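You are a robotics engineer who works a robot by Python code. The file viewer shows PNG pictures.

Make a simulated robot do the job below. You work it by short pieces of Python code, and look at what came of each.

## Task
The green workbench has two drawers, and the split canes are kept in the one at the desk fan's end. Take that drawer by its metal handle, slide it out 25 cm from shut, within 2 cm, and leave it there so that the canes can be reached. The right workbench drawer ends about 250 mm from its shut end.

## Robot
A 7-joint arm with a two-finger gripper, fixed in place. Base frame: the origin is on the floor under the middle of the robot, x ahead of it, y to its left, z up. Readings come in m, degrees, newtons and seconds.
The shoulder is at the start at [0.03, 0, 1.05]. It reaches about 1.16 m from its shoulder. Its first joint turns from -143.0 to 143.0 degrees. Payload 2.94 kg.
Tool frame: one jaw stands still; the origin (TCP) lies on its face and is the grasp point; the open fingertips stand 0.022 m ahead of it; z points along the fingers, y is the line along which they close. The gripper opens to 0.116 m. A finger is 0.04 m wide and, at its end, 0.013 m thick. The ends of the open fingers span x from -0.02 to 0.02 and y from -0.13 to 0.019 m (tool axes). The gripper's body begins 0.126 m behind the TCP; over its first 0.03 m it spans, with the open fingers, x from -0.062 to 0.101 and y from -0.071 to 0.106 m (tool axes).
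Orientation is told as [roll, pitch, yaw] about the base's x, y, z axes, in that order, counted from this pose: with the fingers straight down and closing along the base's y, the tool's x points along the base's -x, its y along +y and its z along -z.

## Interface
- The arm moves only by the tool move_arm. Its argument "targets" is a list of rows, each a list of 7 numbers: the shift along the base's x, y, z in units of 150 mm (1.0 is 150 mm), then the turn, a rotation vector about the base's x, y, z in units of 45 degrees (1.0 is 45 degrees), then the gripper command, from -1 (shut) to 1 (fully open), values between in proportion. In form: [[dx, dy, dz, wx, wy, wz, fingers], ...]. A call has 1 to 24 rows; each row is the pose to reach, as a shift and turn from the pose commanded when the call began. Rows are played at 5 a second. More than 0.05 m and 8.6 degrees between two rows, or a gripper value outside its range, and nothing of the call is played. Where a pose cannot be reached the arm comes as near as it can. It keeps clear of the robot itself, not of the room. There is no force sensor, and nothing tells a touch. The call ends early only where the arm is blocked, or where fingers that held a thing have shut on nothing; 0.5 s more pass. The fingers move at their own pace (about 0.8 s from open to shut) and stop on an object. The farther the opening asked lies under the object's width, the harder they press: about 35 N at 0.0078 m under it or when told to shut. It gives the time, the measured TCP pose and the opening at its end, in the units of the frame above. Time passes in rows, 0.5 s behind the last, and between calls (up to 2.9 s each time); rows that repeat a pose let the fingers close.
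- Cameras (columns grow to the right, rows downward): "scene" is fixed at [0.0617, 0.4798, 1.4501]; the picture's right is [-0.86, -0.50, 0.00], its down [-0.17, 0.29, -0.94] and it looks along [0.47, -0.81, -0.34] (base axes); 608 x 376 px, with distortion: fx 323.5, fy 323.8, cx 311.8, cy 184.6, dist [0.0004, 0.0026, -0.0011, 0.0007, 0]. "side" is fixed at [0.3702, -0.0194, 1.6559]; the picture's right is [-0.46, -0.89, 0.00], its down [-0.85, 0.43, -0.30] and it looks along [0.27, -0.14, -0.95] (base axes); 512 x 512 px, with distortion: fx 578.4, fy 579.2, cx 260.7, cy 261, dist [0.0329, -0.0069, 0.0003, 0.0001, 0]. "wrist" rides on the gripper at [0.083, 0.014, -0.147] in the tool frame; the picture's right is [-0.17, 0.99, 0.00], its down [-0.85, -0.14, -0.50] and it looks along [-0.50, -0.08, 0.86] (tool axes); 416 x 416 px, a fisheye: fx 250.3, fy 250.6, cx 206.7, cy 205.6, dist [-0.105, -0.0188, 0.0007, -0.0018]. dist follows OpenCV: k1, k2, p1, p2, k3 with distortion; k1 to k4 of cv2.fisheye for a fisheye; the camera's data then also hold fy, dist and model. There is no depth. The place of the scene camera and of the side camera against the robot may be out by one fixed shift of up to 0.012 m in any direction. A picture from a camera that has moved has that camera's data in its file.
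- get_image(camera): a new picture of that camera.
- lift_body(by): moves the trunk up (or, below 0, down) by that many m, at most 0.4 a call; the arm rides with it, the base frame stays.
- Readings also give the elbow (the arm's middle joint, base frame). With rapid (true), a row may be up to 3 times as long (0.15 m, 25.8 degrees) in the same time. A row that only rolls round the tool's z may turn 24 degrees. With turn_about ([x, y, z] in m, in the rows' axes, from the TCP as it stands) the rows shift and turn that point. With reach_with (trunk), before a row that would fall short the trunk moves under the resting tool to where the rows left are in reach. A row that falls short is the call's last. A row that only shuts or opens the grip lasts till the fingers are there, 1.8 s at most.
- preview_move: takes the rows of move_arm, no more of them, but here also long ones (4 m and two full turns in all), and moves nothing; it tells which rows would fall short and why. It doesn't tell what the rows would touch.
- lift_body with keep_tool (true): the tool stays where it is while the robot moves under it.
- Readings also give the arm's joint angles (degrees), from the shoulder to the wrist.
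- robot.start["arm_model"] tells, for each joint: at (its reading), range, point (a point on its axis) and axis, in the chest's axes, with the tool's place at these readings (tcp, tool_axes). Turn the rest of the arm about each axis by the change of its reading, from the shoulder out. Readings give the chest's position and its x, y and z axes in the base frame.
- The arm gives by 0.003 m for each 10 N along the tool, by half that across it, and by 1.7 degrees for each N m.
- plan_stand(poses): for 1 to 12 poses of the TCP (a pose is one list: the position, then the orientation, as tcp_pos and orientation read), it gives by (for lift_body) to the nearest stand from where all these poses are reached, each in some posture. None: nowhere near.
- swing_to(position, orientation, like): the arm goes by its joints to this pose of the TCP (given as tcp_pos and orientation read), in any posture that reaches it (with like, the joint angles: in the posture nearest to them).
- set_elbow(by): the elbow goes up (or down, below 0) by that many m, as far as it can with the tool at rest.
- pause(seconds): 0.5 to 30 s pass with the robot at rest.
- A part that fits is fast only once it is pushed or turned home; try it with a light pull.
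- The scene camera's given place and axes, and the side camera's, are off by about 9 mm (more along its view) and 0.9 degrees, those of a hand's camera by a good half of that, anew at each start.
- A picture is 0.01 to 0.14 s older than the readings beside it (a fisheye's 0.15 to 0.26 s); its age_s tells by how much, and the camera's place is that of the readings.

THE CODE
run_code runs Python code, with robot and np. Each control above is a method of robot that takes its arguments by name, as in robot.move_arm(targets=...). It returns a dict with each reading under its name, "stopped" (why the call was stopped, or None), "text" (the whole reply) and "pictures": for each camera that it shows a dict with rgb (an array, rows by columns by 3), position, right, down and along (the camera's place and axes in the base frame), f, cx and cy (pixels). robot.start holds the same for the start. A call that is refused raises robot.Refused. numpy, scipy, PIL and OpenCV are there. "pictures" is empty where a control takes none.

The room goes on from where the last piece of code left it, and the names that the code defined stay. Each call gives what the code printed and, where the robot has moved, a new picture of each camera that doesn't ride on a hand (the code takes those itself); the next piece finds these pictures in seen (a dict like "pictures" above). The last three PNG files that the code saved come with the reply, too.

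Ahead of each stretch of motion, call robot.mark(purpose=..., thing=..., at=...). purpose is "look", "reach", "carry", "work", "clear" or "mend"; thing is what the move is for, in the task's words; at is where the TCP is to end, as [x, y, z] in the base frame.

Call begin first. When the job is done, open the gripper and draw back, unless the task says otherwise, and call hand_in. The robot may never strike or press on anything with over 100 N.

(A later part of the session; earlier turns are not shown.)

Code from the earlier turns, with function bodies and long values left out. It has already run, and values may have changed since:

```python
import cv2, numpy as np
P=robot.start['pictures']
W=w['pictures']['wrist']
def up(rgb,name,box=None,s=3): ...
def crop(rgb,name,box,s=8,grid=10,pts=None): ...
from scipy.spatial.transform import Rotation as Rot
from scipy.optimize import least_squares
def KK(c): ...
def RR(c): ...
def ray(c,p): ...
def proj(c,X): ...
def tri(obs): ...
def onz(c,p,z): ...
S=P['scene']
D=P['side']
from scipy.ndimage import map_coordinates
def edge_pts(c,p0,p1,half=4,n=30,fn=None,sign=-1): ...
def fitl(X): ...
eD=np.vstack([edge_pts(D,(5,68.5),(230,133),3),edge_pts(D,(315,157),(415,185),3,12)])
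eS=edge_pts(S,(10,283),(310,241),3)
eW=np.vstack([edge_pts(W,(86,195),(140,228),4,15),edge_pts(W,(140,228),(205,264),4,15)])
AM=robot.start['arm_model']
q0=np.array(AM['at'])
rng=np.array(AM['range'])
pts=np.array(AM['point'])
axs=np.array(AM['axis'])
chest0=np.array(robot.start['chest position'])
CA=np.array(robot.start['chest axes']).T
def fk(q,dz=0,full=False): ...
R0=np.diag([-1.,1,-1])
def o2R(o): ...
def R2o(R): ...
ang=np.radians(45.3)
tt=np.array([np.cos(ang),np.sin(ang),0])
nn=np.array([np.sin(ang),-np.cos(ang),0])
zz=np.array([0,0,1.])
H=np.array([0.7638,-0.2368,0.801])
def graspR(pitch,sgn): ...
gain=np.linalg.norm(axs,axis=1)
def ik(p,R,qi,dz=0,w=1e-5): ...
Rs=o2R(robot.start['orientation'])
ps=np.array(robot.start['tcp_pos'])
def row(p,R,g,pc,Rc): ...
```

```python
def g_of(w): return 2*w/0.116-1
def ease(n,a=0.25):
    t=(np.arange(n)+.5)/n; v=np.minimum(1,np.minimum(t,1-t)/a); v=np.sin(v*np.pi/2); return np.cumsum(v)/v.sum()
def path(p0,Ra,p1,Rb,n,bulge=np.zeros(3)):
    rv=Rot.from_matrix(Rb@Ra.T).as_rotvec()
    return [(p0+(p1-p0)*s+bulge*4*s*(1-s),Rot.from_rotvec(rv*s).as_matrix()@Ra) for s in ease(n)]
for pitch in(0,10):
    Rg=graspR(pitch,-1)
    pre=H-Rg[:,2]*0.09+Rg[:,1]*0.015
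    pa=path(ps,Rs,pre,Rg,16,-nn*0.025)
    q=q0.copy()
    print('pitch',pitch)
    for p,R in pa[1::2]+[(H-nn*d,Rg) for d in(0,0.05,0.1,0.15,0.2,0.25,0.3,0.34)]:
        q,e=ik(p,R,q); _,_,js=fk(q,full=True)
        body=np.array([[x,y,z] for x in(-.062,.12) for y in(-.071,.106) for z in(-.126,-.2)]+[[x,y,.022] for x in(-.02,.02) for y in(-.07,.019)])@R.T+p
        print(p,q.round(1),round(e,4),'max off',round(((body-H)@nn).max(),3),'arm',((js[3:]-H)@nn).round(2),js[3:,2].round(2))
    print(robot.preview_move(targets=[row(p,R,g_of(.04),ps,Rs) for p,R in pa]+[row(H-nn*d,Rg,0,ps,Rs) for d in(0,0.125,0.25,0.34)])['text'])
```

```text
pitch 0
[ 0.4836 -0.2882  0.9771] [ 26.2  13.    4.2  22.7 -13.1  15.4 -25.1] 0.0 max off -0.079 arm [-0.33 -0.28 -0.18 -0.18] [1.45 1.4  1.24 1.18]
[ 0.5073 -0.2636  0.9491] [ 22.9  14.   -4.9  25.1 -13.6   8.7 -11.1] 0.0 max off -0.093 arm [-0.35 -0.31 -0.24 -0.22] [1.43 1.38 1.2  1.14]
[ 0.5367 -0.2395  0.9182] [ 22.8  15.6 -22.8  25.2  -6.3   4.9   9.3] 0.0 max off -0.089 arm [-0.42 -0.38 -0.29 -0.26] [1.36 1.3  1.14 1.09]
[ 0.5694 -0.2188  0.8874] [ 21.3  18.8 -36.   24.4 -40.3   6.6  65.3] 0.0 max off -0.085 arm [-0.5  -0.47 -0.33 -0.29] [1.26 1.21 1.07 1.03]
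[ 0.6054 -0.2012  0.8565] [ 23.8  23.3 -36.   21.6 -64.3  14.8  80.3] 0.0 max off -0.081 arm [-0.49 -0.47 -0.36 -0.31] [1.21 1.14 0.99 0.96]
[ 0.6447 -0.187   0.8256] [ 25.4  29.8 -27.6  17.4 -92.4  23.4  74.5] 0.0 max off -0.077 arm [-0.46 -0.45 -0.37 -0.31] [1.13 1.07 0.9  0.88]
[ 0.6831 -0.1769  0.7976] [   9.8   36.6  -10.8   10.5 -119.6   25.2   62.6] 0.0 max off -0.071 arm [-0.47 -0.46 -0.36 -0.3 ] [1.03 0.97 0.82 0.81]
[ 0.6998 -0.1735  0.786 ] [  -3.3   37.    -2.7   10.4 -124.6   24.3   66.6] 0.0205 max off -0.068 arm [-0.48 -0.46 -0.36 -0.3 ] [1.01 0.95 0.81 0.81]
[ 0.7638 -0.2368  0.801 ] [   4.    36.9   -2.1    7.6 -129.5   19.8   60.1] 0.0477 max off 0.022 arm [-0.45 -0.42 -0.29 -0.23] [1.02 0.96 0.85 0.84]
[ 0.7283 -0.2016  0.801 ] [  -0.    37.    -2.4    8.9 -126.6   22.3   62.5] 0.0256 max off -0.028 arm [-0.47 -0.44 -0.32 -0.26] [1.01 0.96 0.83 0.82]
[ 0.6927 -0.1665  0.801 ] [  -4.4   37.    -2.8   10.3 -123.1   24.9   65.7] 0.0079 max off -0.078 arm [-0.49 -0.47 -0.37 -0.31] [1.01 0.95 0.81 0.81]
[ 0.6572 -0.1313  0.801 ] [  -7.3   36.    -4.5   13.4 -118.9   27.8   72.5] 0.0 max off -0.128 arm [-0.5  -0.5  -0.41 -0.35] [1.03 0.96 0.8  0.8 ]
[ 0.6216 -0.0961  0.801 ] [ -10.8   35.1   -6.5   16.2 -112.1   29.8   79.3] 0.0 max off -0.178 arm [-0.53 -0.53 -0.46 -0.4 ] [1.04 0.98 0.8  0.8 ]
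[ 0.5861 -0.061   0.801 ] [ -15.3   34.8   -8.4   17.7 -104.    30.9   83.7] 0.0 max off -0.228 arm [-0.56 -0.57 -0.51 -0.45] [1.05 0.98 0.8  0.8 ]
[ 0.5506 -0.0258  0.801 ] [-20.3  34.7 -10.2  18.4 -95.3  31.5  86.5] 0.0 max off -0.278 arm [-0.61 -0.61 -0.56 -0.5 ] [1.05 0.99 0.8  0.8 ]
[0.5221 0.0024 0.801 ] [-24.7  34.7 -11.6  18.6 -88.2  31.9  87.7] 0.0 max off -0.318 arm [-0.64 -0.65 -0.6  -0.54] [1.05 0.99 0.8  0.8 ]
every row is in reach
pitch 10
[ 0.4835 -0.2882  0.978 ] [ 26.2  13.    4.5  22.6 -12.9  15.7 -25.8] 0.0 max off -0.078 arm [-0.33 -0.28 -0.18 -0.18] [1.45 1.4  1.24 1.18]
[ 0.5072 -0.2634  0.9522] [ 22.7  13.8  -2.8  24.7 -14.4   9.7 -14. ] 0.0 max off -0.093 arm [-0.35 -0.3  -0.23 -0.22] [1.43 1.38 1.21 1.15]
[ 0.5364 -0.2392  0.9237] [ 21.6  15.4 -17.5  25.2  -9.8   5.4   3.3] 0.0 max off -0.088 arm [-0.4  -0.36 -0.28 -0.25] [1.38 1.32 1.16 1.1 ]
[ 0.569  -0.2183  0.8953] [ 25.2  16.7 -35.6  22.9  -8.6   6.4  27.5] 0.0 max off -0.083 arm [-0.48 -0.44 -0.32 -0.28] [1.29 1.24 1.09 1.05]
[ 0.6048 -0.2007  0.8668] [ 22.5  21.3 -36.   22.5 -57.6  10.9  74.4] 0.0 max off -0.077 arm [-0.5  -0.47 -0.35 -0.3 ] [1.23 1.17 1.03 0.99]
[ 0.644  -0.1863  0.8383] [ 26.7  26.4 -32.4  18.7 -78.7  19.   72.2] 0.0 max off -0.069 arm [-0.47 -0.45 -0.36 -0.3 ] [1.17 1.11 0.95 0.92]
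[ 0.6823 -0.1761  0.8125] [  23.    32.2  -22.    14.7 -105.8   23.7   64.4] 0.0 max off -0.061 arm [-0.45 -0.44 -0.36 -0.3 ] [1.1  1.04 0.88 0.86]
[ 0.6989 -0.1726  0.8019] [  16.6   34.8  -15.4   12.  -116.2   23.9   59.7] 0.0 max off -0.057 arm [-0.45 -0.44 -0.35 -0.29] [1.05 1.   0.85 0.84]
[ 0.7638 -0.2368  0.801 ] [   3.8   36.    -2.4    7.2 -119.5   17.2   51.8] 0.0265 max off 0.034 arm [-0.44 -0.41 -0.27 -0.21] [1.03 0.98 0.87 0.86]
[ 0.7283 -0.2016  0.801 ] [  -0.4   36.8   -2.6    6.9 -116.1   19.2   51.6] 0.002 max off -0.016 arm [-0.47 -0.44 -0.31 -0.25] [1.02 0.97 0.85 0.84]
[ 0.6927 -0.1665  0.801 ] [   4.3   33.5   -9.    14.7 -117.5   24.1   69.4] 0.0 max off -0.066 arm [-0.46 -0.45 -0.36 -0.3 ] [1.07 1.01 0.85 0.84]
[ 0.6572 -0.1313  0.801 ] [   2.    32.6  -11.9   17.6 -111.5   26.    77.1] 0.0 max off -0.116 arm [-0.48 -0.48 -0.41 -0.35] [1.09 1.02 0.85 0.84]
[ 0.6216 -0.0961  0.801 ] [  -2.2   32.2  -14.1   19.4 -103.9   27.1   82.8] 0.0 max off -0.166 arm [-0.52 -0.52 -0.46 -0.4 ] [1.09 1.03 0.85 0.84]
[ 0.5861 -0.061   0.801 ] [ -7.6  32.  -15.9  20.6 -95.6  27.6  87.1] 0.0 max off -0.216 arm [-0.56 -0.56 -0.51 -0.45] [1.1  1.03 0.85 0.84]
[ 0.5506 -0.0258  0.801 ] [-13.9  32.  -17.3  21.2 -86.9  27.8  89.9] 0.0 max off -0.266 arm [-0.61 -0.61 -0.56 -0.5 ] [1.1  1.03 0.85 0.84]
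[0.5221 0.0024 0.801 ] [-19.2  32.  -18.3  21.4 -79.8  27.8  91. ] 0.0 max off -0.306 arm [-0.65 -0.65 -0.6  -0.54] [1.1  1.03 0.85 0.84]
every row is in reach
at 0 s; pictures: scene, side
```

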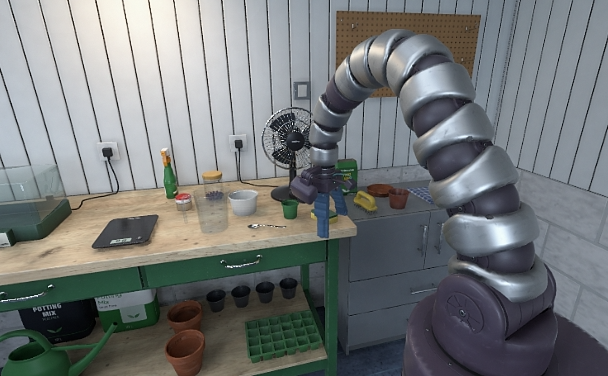

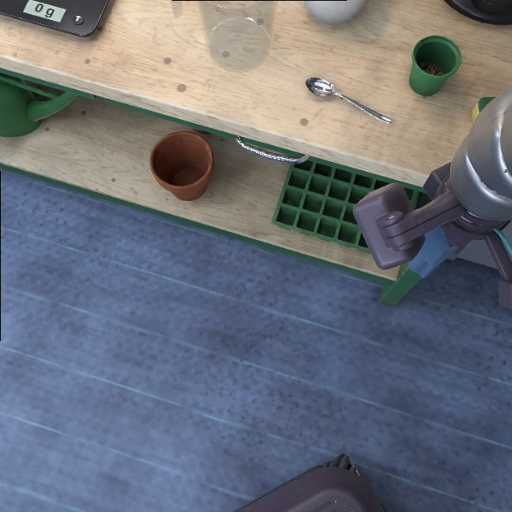

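```python
from scipy.optimize import minimize
mid=rng.mean(1);half=(rng[:,1]-rng[:,0])/2
def best(p,R,dz,starts):
    out=[]
    for qi in starts:
        def c(x):
            a,b=fk(mid+half*x[:7],dz); return np.r_[a-p,0.3*Rot.from_matrix(b@R.T).as_rotvec()]
        x0=np.r_[(qi-mid)/half,1.]
        r=minimize(lambda x:x[7],x0,jac=lambda x:np.eye(8)[7],constraints=[{'type':'eq','fun':c},{'type':'ineq','fun':lambda x:np.r_[x[7]-x[:7],x[7]+x[:7]]}],method='SLSQP',options={'maxiter':60})
        if np.linalg.norm(c(r.x))<1e-3: out.append((round(r.x[7],3),(mid+half*r.x[:7]).round(0).tolist()))
    return sorted(out)[:1]
st=[np.array([10,30,-15,15,-115,24,65.]),np.array([-20,25,15,25,-130,24,100.])]
for pitch in(0,10,20):
    for dz in(0,-0.05,-0.1,-0.18):
        print(pitch,dz,[best(H-nn*d,graspR(pitch,-1),dz,st) for d in(0,0.25)])
```

```text
0 0 [[], [(np.float64(0.926), [-20.0, 35.0, -5.0, 18.0, -105.0, 30.0, 85.0])]]
0 -0.05 [[], [(np.float64(0.825), [-22.0, 32.0, -6.0, 22.0, -102.0, 30.0, 92.0])]]
0 -0.1 [[(np.float64(0.867), [3.0, 33.0, -2.0, 11.0, -128.0, 22.0, 62.0])], [(np.float64(0.748), [-3.0, 29.0, -25.0, 23.0, -81.0, 29.0, 89.0])]]
0 -0.18 [[(np.float64(0.683), [24.0, 27.0, -21.0, 16.0, -112.0, 24.0, 63.0])], [(np.float64(0.658), [-14.0, 25.0, -24.0, 27.0, -77.0, 26.0, 97.0])]]
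10 0 [[], [(np.float64(0.833), [-21.0, 32.0, -6.0, 22.0, -103.0, 27.0, 91.0])]]
10 -0.05 [[(np.float64(3140466567761.61), [3.0, 35.0, -3.0, 7.0, -115.0, 18.0, 47.0])], [(np.float64(0.736), [-39.0, 29.0, 12.0, 25.0, -121.0, 28.0, 95.0])]]
10 -0.1 [[(np.float64(0.741), [8.0, 29.0, -6.0, 16.0, -121.0, 21.0, 65.0])], [(np.float64(0.657), [-10.0, 27.0, -24.0, 26.0, -80.0, 24.0, 95.0])]]
10 -0.18 [[(np.float64(0.619), [23.0, 24.0, -22.0, 18.0, -102.0, 20.0, 63.0])], [(np.float64(0.715), [-15.0, 23.0, -26.0, 29.0, -75.0, 20.0, 98.0])]]
20 0 [[], [(np.float64(0.748), [-38.0, 29.0, 12.0, 24.0, -123.0, 24.0, 94.0])]]
20 -0.05 [[(np.float64(0.774), [3.0, 30.0, -3.0, 14.0, -116.0, 16.0, 56.0])], [(np.float64(0.665), [-7.0, 27.0, -24.0, 25.0, -83.0, 21.0, 93.0])]]
20 -0.1 [[(np.float64(0.666), [13.0, 27.0, -12.0, 17.0, -109.0, 17.0, 60.0])], [(np.float64(0.661), [-12.0, 24.0, -24.0, 28.0, -82.0, 19.0, 98.0])]]
20 -0.18 [[(np.float64(0.575), [20.0, 22.0, -21.0, 19.0, -94.0, 16.0, 58.0])], [(np.float64(0.77), [-15.0, 21.0, -28.0, 31.0, -77.0, 15.0, 101.0])]]
at 0 s; pictures: none, as the robot has not moved
```

```python
dz=-0.16
Rg=graspR(0,-1)
pre=H-Rg[:,2]*0.085+Rg[:,1]*0.017
pa=path(ps+[0,0,dz],Rs,pre,Rg,16,-nn*0.02)
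q=q0.copy()
for p,R in pa+[(H-nn*d,Rg) for d in(0.04,0,0.05,0.1,0.15,0.2,0.25,0.3,0.34)]:
    q,e=ik(p,R,q,dz); _,_,js=fk(q,dz,full=True)
    body=np.array([[x,y,z] for x in(-.062,.12) for y in(-.071,.106) for z in(-.126,-.2)])@R.T+p
    tips=np.array([[x,y,.022] for x in(-.02,.02) for y in(-.13,.019)])@R.T+p
    print(p,q.round(1),round(e,4),'body',round(((body-H)@nn).max(),3),'open tips',round(((tips-H)@nn).max(),3),'arm',((js[3:]-H)@nn).round(2))
print('bracket',tri([(S,(349,184)),(D,(506,291))]))
```

```text
[ 0.4771 -0.2966  0.828 ] [ 27.6  12.9   5.7  21.7 -11.8  17.8 -28.4] 0.0 body -0.07 open tips -0.055 arm [-0.33 -0.27 -0.17 -0.17]
[ 0.4845 -0.2892  0.8261] [ 26.2  12.7   4.3  22.7 -13.   15.8 -25.3] 0.0 body -0.078 open tips -0.052 arm [-0.33 -0.28 -0.18 -0.18]
[ 0.4961 -0.2785  0.8233] [ 24.2  12.5   1.5  23.9 -14.6  13.  -19.8] 0.0 body -0.09 open tips -0.048 arm [-0.34 -0.3  -0.21 -0.2 ]
[ 0.5103 -0.2665  0.82  ] [ 22.1  12.6  -3.2  25.1 -15.4  10.  -12.1] 0.0 body -0.105 open tips -0.044 arm [-0.36 -0.32 -0.24 -0.22]
[ 0.5254 -0.2549  0.8166] [ 20.5  13.   -9.6  25.8 -14.5   7.5  -3.3] 0.0 body -0.121 open tips -0.042 arm [-0.38 -0.34 -0.26 -0.24]
[ 0.5412 -0.244   0.8132] [ 19.5  13.4 -17.4  26.1 -12.    5.8   5.9] 0.0 body -0.136 open tips -0.041 arm [-0.42 -0.38 -0.29 -0.26]
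[ 0.5576 -0.2337  0.8098] [ 19.2  13.8 -25.8  25.8  -8.8   5.3  15.3] 0.0 body -0.151 open tips -0.04 arm [-0.46 -0.42 -0.31 -0.27]
[ 0.5747 -0.224   0.8064] [ 19.8  14.1 -34.1  24.9  -6.9   6.   25.4] 0.0 body -0.164 open tips -0.041 arm [-0.51 -0.46 -0.33 -0.28]
[ 0.5925 -0.2151  0.8029] [ 16.   16.3 -36.   25.6 -38.    6.8  61.4] 0.0 body -0.177 open tips -0.043 arm [-0.53 -0.49 -0.34 -0.29]
[ 0.6109 -0.2067  0.7995] [ 14.6  18.2 -36.   25.7 -56.8   9.6  79.8] 0.0 body -0.188 open tips -0.046 arm [-0.54 -0.5  -0.35 -0.3 ]
[ 0.63   -0.1991  0.7961] [ 15.6  19.7 -36.   24.5 -63.   13.2  81.9] 0.0 body -0.197 open tips -0.049 arm [-0.53 -0.5  -0.36 -0.31]
[ 0.6498 -0.192   0.7927] [ 18.4  21.3 -35.8  22.8 -68.5  17.2  80. ] 0.0 body -0.204 open tips -0.053 arm [-0.52 -0.49 -0.36 -0.31]
[ 0.6698 -0.1858  0.7894] [ 21.8  23.4 -34.6  20.8 -77.3  21.1  76.6] 0.0 body -0.209 open tips -0.057 arm [-0.5  -0.47 -0.36 -0.3 ]
[ 0.6872 -0.181   0.7866] [ 24.3  25.5 -32.3  19.2 -87.9  24.2  72.7] 0.0 body -0.211 open tips -0.06 arm [-0.47 -0.46 -0.36 -0.3 ]
[ 0.6991 -0.178   0.7847] [ 25.4  27.1 -30.   18.1 -96.4  26.   69.7] 0.0 body -0.211 open tips -0.062 arm [-0.46 -0.45 -0.35 -0.29]
[ 0.7034 -0.177   0.784 ] [ 25.6  27.7 -29.1  17.7 -99.6  26.6  68.5] 0.0 body -0.211 open tips -0.063 arm [-0.45 -0.44 -0.35 -0.29]
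[ 0.7354 -0.2087  0.801 ] [  26.8   27.6  -25.8   16.4 -105.9   25.2   64.3] 0.0 body -0.166 open tips -0.018 arm [-0.43 -0.41 -0.3  -0.24]
[ 0.7638 -0.2368  0.801 ] [  25.5   29.   -20.2   14.2 -114.5   23.8   58.9] 0.0 body -0.126 open tips 0.022 arm [-0.4  -0.38 -0.26 -0.2 ]
[ 0.7283 -0.2016  0.801 ] [  25.7   27.3  -26.4   17.2 -104.1   25.4   66.5] 0.0 body -0.176 open tips -0.028 arm [-0.43 -0.42 -0.31 -0.25]
[ 0.6927 -0.1665  0.801 ] [ 22.   26.1 -30.7  19.5 -93.1  26.1  73.2] 0.0 body -0.226 open tips -0.078 arm [-0.47 -0.46 -0.36 -0.3 ]
[ 0.6572 -0.1313  0.801 ] [ 15.9  25.3 -33.6  21.4 -82.2  26.1  78.7] 0.0 body -0.276 open tips -0.128 arm [-0.52 -0.51 -0.41 -0.35]
[ 0.6216 -0.0961  0.801 ] [  8.2  25.  -35.4  23.  -72.   25.8  82.8] 0.0 body -0.326 open tips -0.178 arm [-0.58 -0.56 -0.46 -0.4 ]
[ 0.5861 -0.061   0.801 ] [ -0.9  25.  -35.8  24.3 -63.1  25.4  85.7] 0.0 body -0.376 open tips -0.228 arm [-0.63 -0.62 -0.51 -0.45]
[ 0.5506 -0.0258  0.801 ] [-10.   25.1 -35.8  25.1 -54.5  25.1  86.7] 0.0 body -0.426 open tips -0.278 arm [-0.69 -0.67 -0.56 -0.5 ]
[0.5221 0.0024 0.801 ] [-17.3  25.2 -35.5  25.5 -48.   25.   86.3] 0.0 body -0.466 open tips -0.318 arm [-0.73 -0.71 -0.6  -0.54]
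bracket (array([ 0.3846, -0.2693,  1.1607]), [0.0007, 0.0007])
at 0 s; pictures: none, as the robot has not moved
```

```python
robot.mark(purpose='reach',thing="metal handle of the right workbench drawer",at=[float(v) for v in pre])
r=robot.lift_body(by=-0.16); print(r['text'])
pc=np.array(r['tcp_pos']);Rc=o2R(r['orientation'])
pa=path(pc,Rc,pre,Rg,17,-nn*0.025)
ws=np.interp(np.arange(17),[0,6],[0.105,0.04])
rows=[[float(v) for v in row(p,R,g_of(w),pc,Rc)] for (p,R),w in zip(pa,ws)]
pv=robot.preview_move(targets=rows); print(pv['text'])
if r['stopped'] is None and 'every row is in reach' in pv['text']:
    r=robot.move_arm(targets=rows); print(r['text'])
    W1=robot.get_image(camera='wrist')['pictures']['wrist']
    crop(W1['rgb'],'a.png',(0,0,416,416),s=2.6,grid=20,pts=proj(W1,[H]))
print(pre,R2o(Rg))
```

```text
time_s: 2.5
tcp_pos: [0.4739, -0.2975, 0.8296]
orientation: [0.2, 0.2, 0.1]
width: 0.1161
joint angles: [28.1, 12.9, 6.0, 21.5, -11.3, 18.5, -29.2]
elbow: [0.3286, -0.2129, 1.2868]
trunk travel left (down, up): [-0.068, 0.422]
chest position: [0.0019, -0.0021, 0.9745]
chest axes: [[1.0, 0.0, -0.0016], [0.0, 1.0, 0.0012], [0.0016, -0.0012, 1.0]]
every row is in reach
time_s: 9.1
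tcp_pos: [0.7035, -0.178, 0.7858]
orientation: [-90.2, -0.1, 45.2]
width: 0.0395
joint angles: [3.5, 25.6, -15.8, 25.4, -108.0, 27.9, 92.7]
elbow: [0.4407, 0.0927, 1.0047]
joints allow a turn about the tool's z of: [90.0, -260.0]
trunk travel left (down, up): [-0.068, 0.422]
chest position: [0.0012, 0.0003, 0.9746]
chest axes: [[1.0, 0.0, -0.0021], [0.0, 1.0, -0.0001], [0.0021, 0.0001, 1.0]]
[ 0.7034 -0.177   0.784 ] [-90.    0.   45.3]
at 9 s; pictures: scene, side, a.png
```

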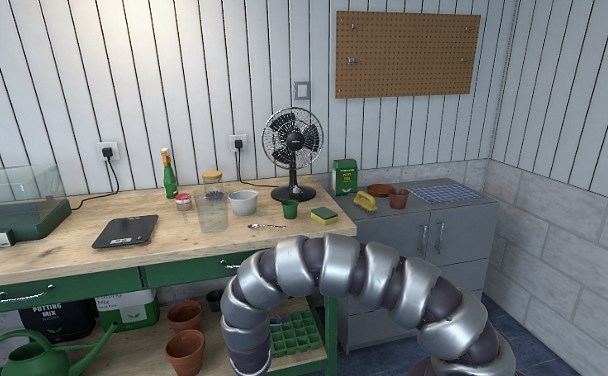

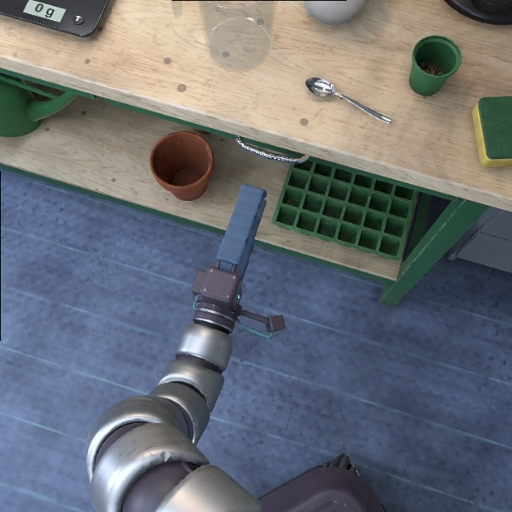

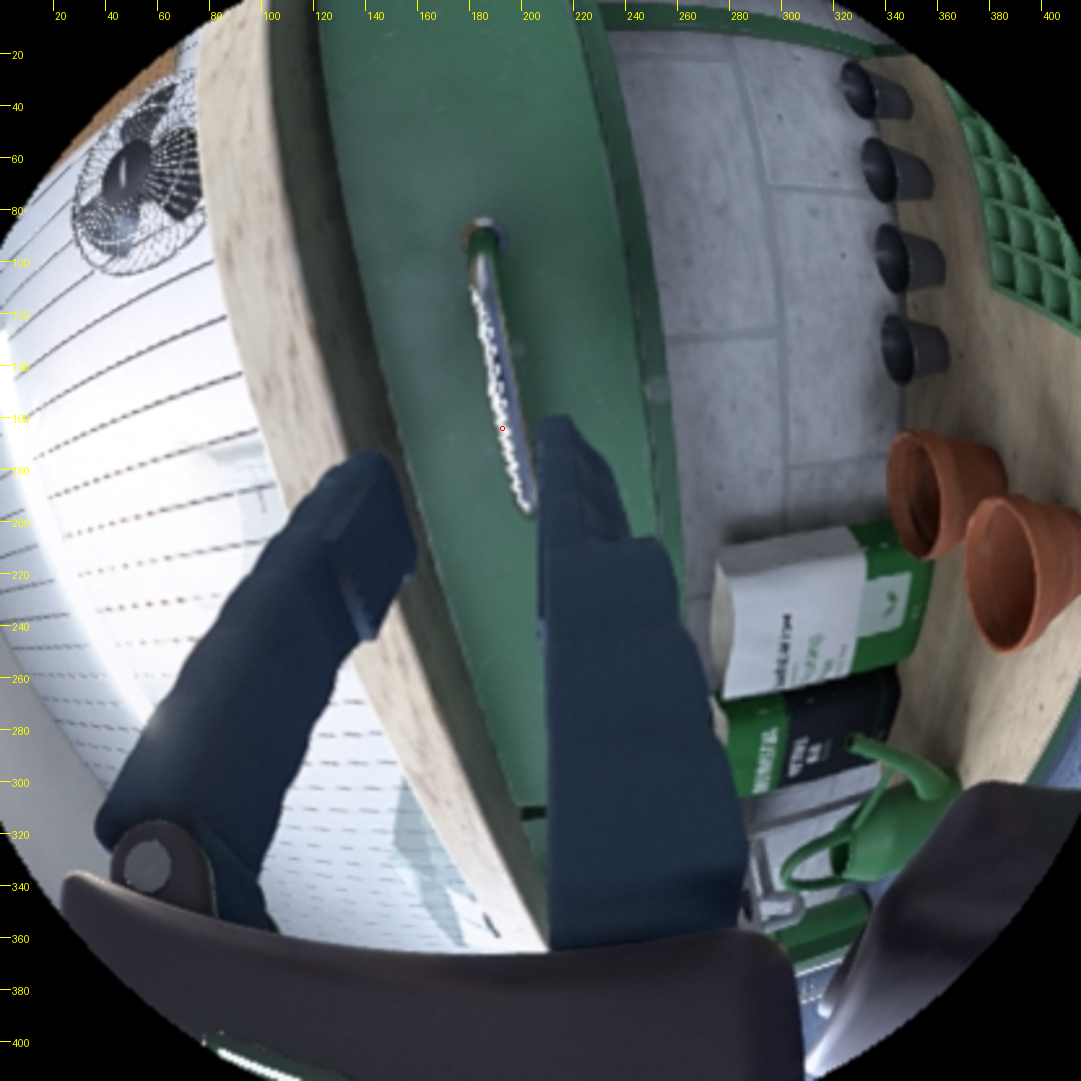

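```python
p1=np.array(r['tcp_pos']);R1=o2R(r['orientation'])
D1=seen['side'];S1=seen['scene']
print({k:v for k,v in W1.items() if k!='rgb'})
fing=np.array([[x,y,z] for x in(-.02,.02) for y in(0,) for z in(.022,0,-.02,-.05)]+[[.02,.013,.022],[-.02,.013,.022]])@R1.T+p1
print(proj(W1,fing))
bow=[onz(D,p,0.801) for p in [(238,137),(243,145),(255,151),(269,155),(283,158.5),(297,160.5),(306,155)]]
feet=[onz(S,(222.5,261),0.801),onz(S,(258.8,255.7),0.801)]
crop(W1['rgb'],'a.png',(120,70,270,260),s=7,grid=10,pts=np.vstack([proj(W1,fing),proj(W1,bow),proj(W1,feet)]))
f2=np.array([[x,y,z] for x in(-.02,.02) for y in(0,-.04,-.053) for z in(.022,)])@R1.T+p1
crop(D1['rgb'],'b.png',(180,120,330,350),s=6,grid=10,pts=np.vstack([proj(D1,f2),proj(D1,[W1['position']])]))
print('foot',tri([(S,(258.8,255.7)),(W1,(186,90.5))]))
print('mid',tri([(D,(269,154.7)),(W1,(196,164))]))
```

```text
{'position': array([ 0.5386, -0.1328,  0.7713]), 'right': array([ 0.122 ,  0.116 , -0.9857]), 'down': array([0.242 , 0.9597, 0.1429]), 'along': array([ 0.9626, -0.256 ,  0.0891]), 'f': 250.3, 'cx': 206.7, 'cy': 205.6, 'fy': 250.6, 'dist': array([-0.105 , -0.0188,  0.0007, -0.0018]), 'model': 'fisheye', 'age_s': 0.245}
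[[211.6313 211.2788]
 [212.0878 227.1095]
 [212.5675 244.4092]
 [213.4114 276.8757]
 [202.9873 165.1206]
 [202.4782 177.1863]
 [201.9041 191.1221]
 [200.7654 219.8878]
 [220.5862 162.4288]
 [227.6829 208.9631]]
foot (array([ 0.7516, -0.3218,  0.7977]), [0.0043, 0.0043])
mid (array([ 0.7654, -0.2372,  0.7979]), [0.0001, 0.0001])
at 9 s; pictures: a.png, b.png
```

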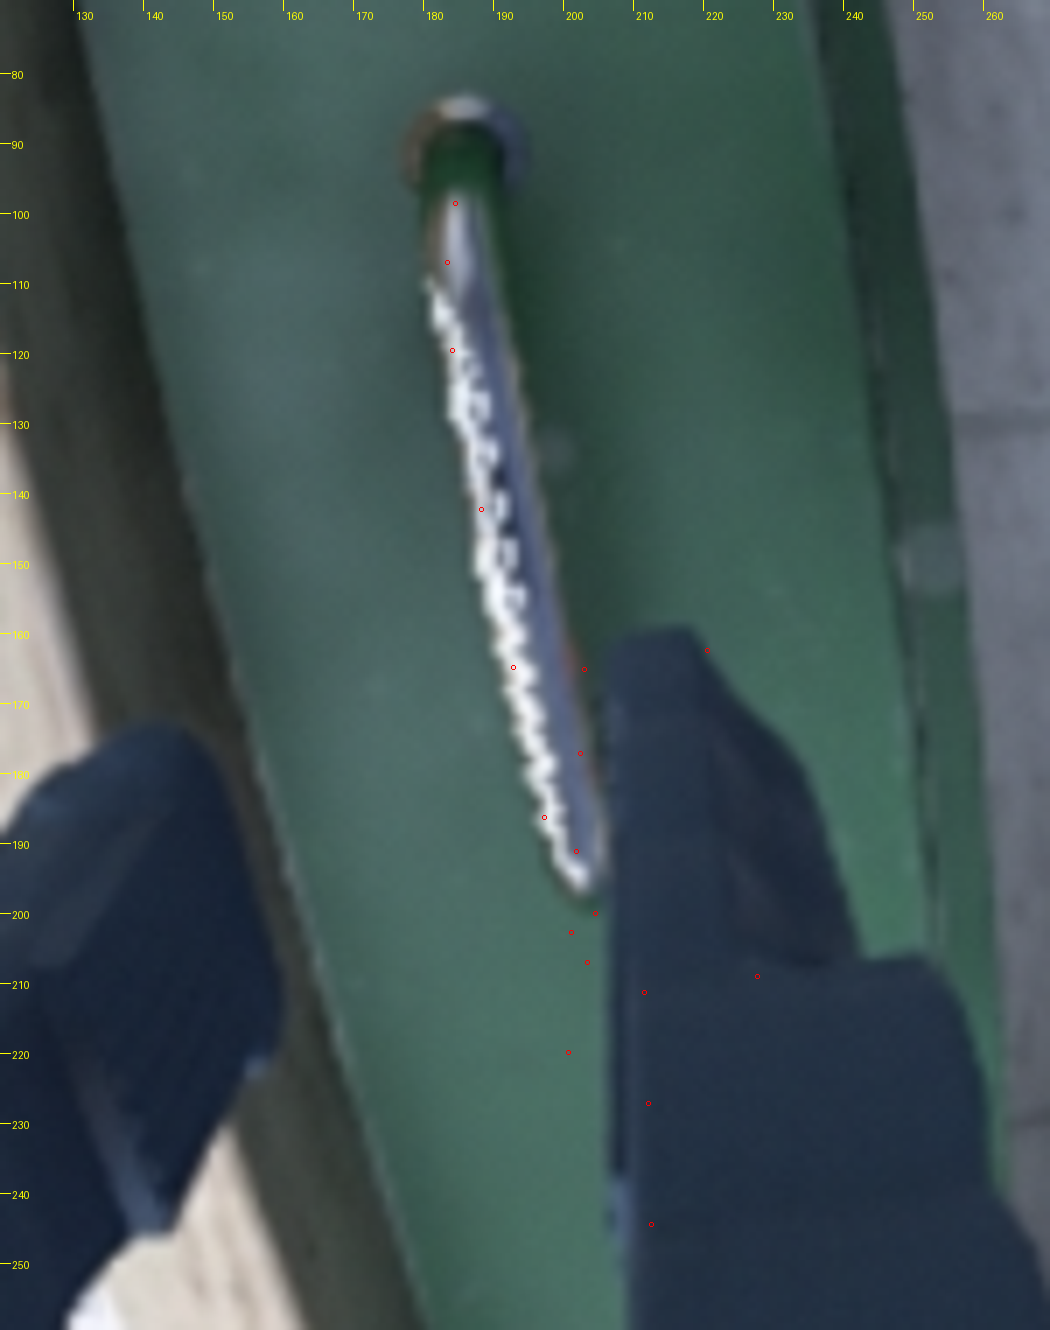

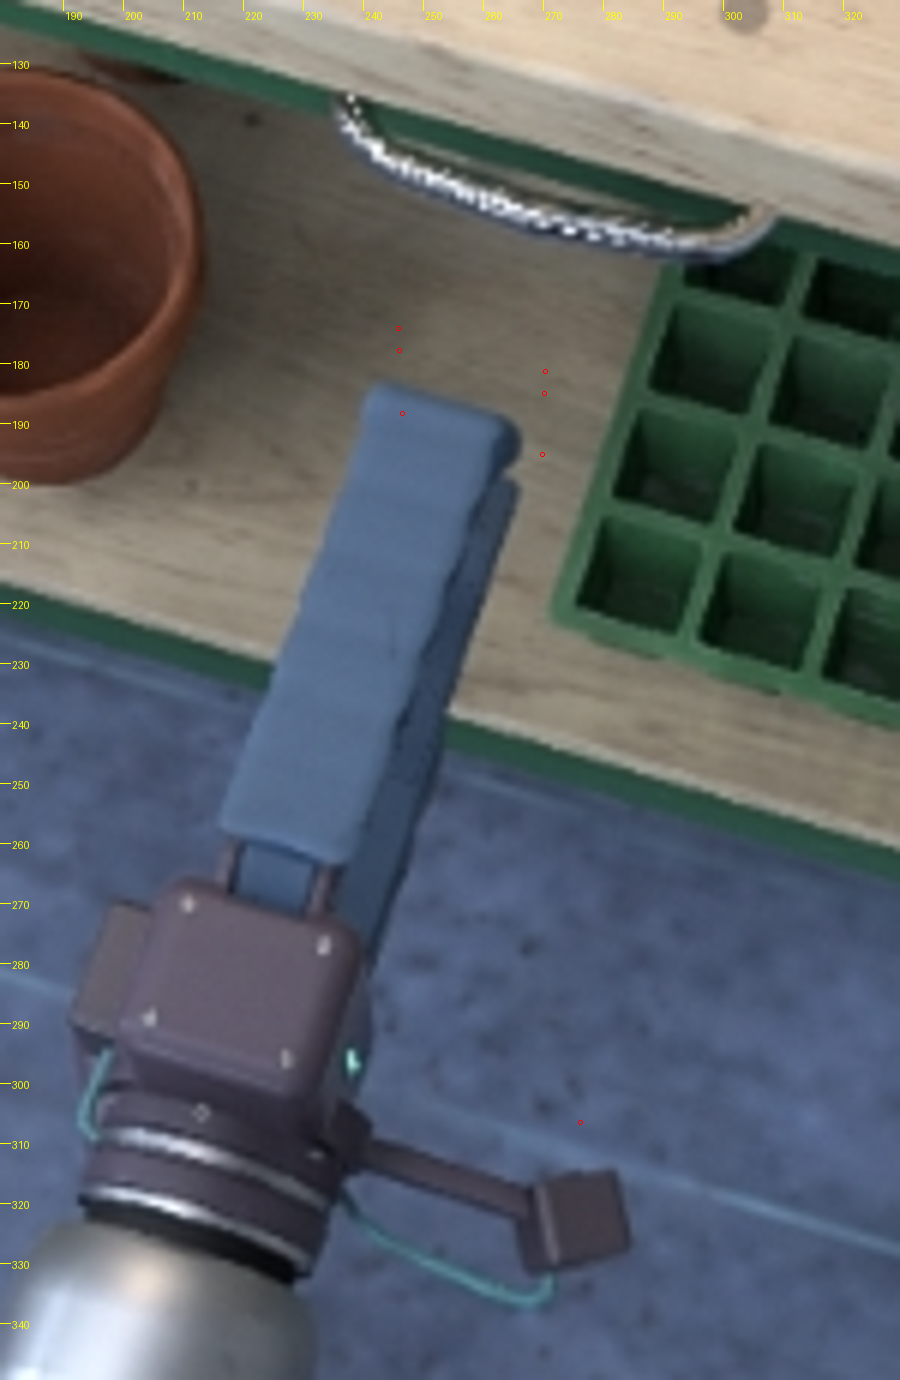

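```python
H2=H+0.007*nn-0.002*tt
goal=H2+0.002*nn; goal[2]=0.791
robot.mark(purpose='reach',thing="metal handle of the right workbench drawer",at=[float(v) for v in goal])
rows=[[float(v) for v in row(p,R,g_of(0.04),p1,R1)] for p,R in path(p1,R1,goal,Rg,7)]
r=robot.move_arm(targets=rows); print(r['text'],goal)
W2=robot.get_image(camera='wrist')['pictures']['wrist']
D2=robot.get_image(camera='side')['pictures']['side']
p2=np.array(r['tcp_pos']);R2=o2R(r['orientation'])
crop(W2['rgb'],'a.png',(90,70,290,300),s=5,grid=10,pts=np.vstack([proj(W2,np.array(bow)+H2-H),proj(W2,np.array(feet)+H2-H)]))
crop(D2['rgb'],'b.png',(200,110,340,290),s=6,grid=10)
```

```text
time_s: 11.0
tcp_pos: [0.7672, -0.243, 0.7918]
orientation: [-90.2, -0.1, 45.5]
width: 0.0395
joint angles: [15.4, 26.6, -15.1, 21.6, -119.9, 26.5, 82.0]
elbow: [0.4667, 0.0068, 1.0019]
joints allow a turn about the tool's z of: [100.0, -250.0]
trunk travel left (down, up): [-0.068, 0.422]
chest position: [0.0014, 0.0, 0.9746]
chest axes: [[1.0, 0.0, -0.0022], [0.0, 1.0, 0.0003], [0.0022, -0.0003, 1.0]] [ 0.7688 -0.2446  0.791 ]
at 11 s; pictures: scene, side, a.png, b.png
```

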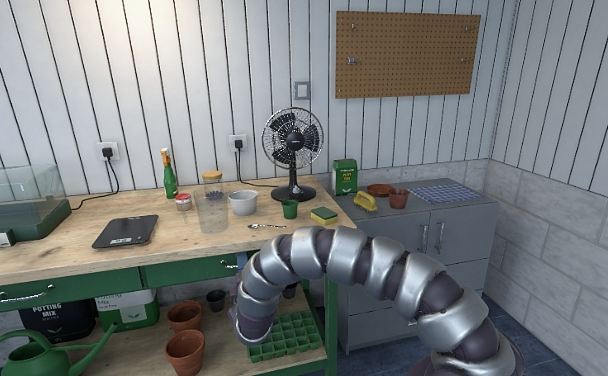

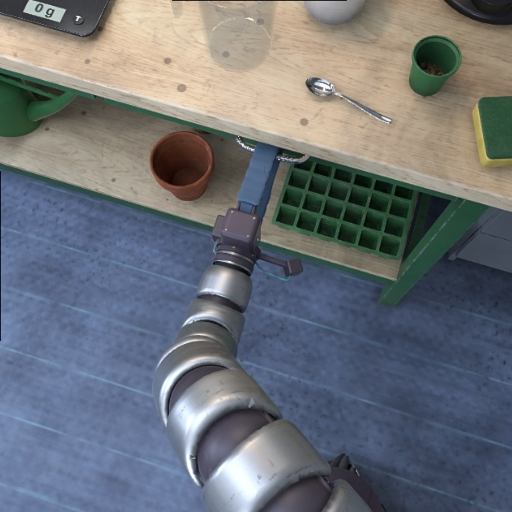

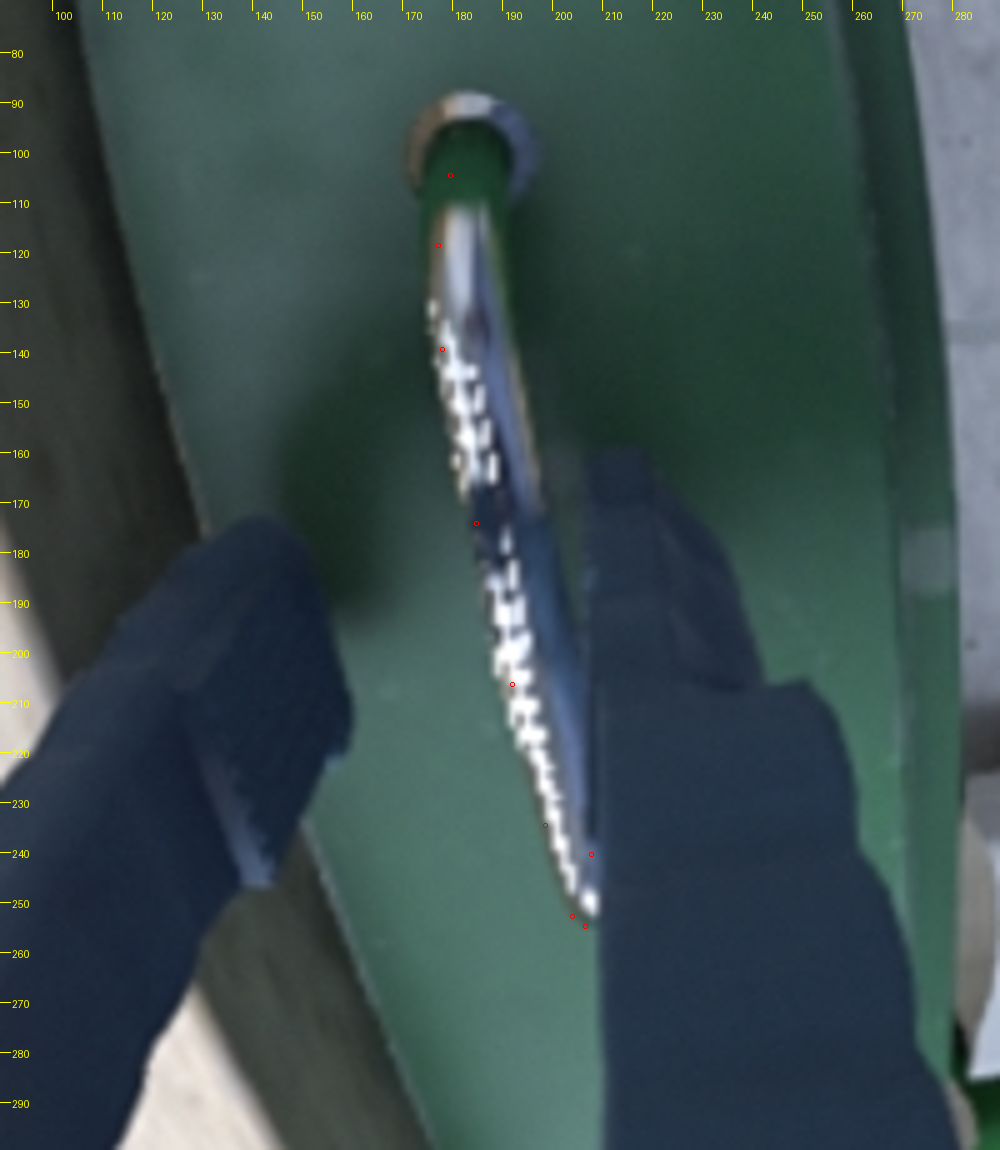

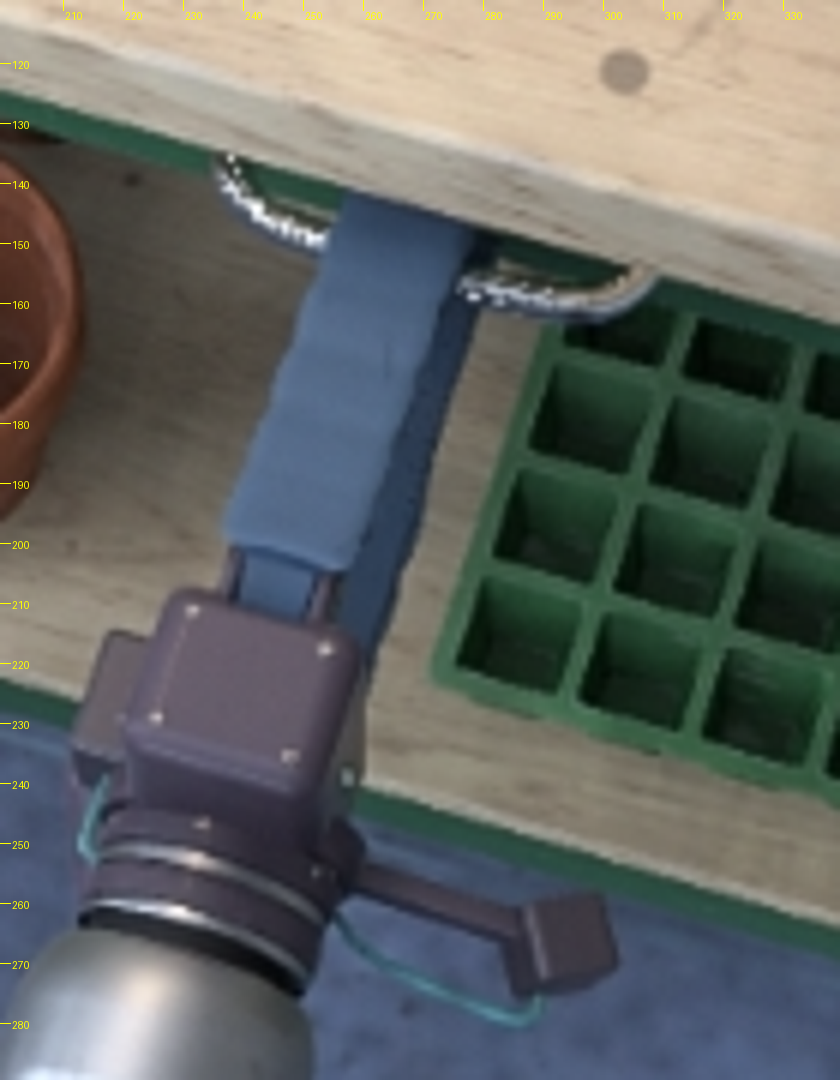

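```python
goal=p2+[0,0,0.0045]+0.001*nn
robot.mark(purpose='reach',thing="metal handle of the right workbench drawer",at=[float(v) for v in goal])
d=(goal-p2)/0.15
rows=[[*map(float,d*0.6),0,0,0,g_of(0.028)],[*map(float,d),0,0,0,g_of(0.018)],[*map(float,d),0,0,0,-1]]
r=robot.move_arm(targets=rows); print(r['text'],goal)
W3=robot.get_image(camera='wrist')['pictures']['wrist']
D3=robot.get_image(camera='side')['pictures']['side']
p3=np.array(r['tcp_pos']);R3=o2R(r['orientation'])
crop(W3['rgb'],'a.png',(0,0,416,416),s=2.6,grid=20)
crop(D3['rgb'],'b.png',(0,50,440,230),s=3,grid=20)
```

```text
time_s: 12.0
tcp_pos: [0.768, -0.2459, 0.7921]
orientation: [-89.8, 0.2, 45.5]
width: 0.0098
joint angles: [15.5, 26.4, -15.1, 21.7, -119.8, 26.3, 81.9]
elbow: [0.4672, 0.0083, 1.0056]
joints allow a turn about the tool's z of: [100.0, -250.0]
trunk travel left (down, up): [-0.068, 0.422]
chest position: [0.0025, 0.0006, 0.9738]
chest axes: [[1.0, 0.0, -0.0027], [0.0, 1.0, 0.0004], [0.0027, -0.0004, 1.0]] [ 0.7679 -0.2437  0.7963]
at 12 s; pictures: scene, side, a.png, b.png
```

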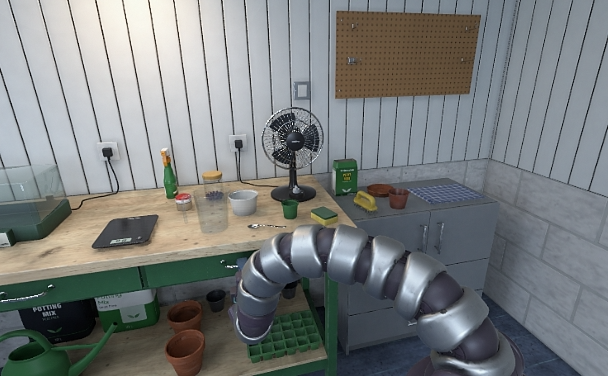

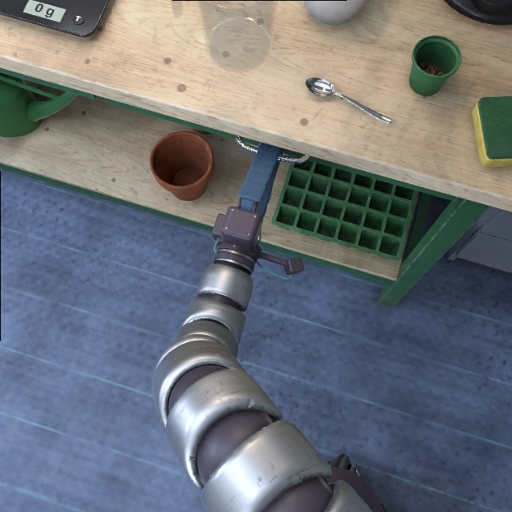

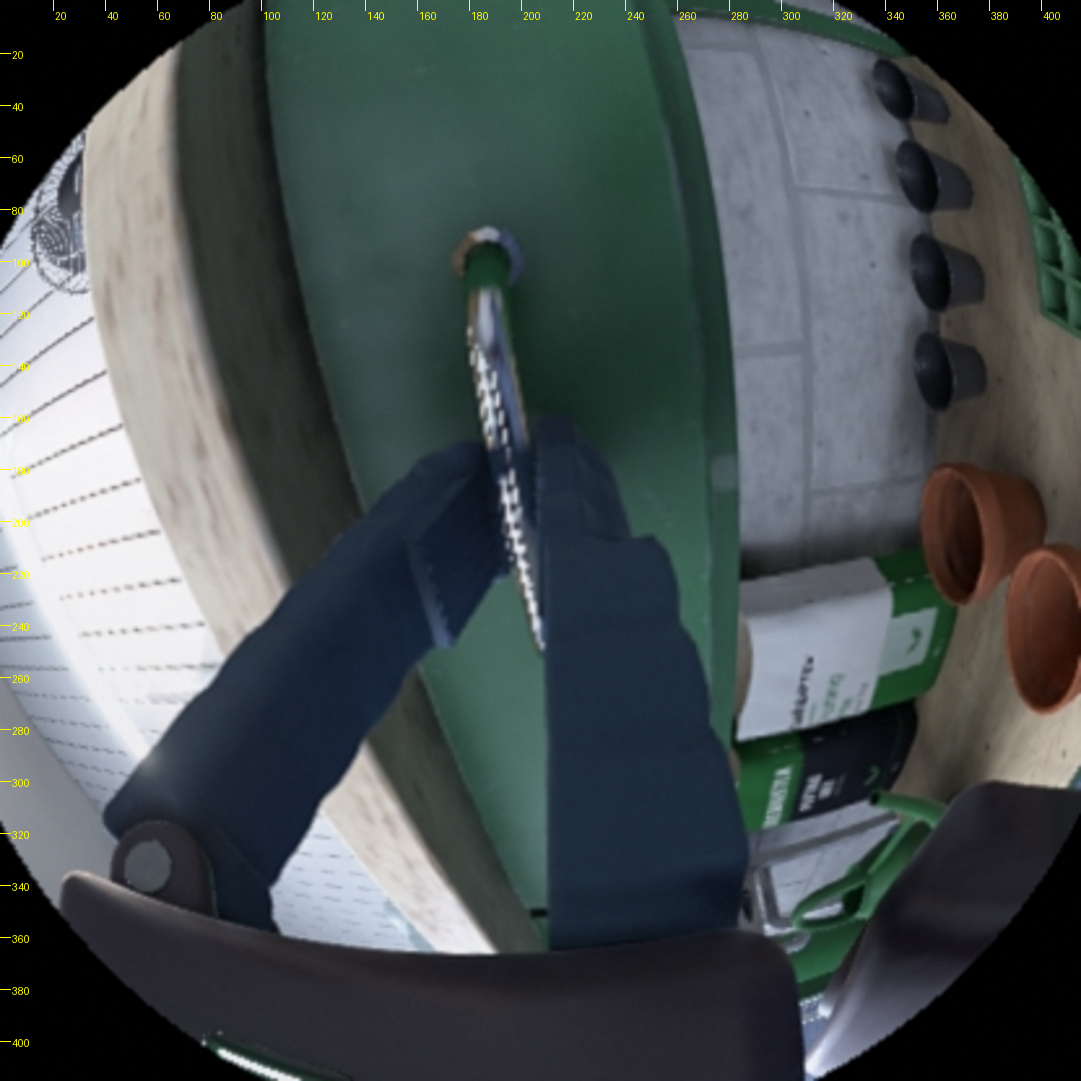

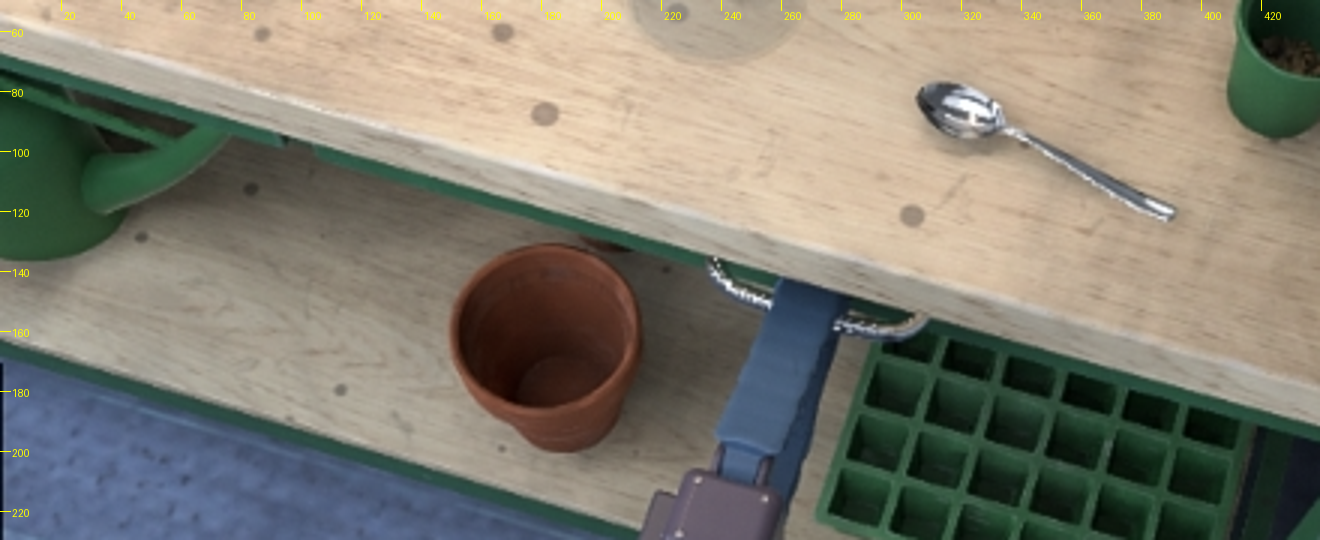

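```python
dv=-nn*0.25
goal=p3+dv
robot.mark(purpose='work',thing="right workbench drawer, by its metal handle",at=[float(v) for v in goal])
ss=ease(20,0.3)
rows=[[*map(float,(dv*s+np.array([0,0,-0.0015*min(1,(i+1)/3)]))/0.15),0,0,0,-1] for i,s in enumerate(ss)]
pv=robot.preview_move(targets=rows); print(pv['text'])
if 'every row is in reach' in pv['text']:
    r=robot.move_arm(targets=rows); print(r['text'],goal)
W4=robot.get_image(camera='wrist')['pictures']['wrist']
D4=robot.get_image(camera='side')['pictures']['side']
p4=np.array(r['tcp_pos']);R4=o2R(r['orientation'])
print('travel',(p4-p3)@-nn,(p4-p3)@tt)
crop(W4['rgb'],'a.png',(0,0,416,416),s=2.6,grid=20)
crop(D4['rgb'],'b.png',(0,50,460,400),s=3,grid=20,pts=proj(D4,np.array(bow)+dv))
```

```text
every row is in reach
time_s: 16.3
tcp_pos: [0.5919, -0.0689, 0.7939]
orientation: [-90.3, 0.0, 45.5]
width: 0.0098
joint angles: [-23.2, 25.0, -12.8, 29.7, -89.3, 27.8, 105.1]
elbow: [0.3562, 0.2356, 1.0044]
joints allow a turn about the tool's z of: [70.0, -270.0]
trunk travel left (down, up): [-0.068, 0.422]
chest position: [0.0028, 0.001, 0.9772]
chest axes: [[1.0, 0.0, -0.0026], [0.0, 1.0, -0.0009], [0.0026, 0.0009, 1.0]] [ 0.5903 -0.0701  0.7921]
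travel 0.24967264974649317 0.0019436997105899
at 16 s; pictures: scene, side, a.png, b.png
```

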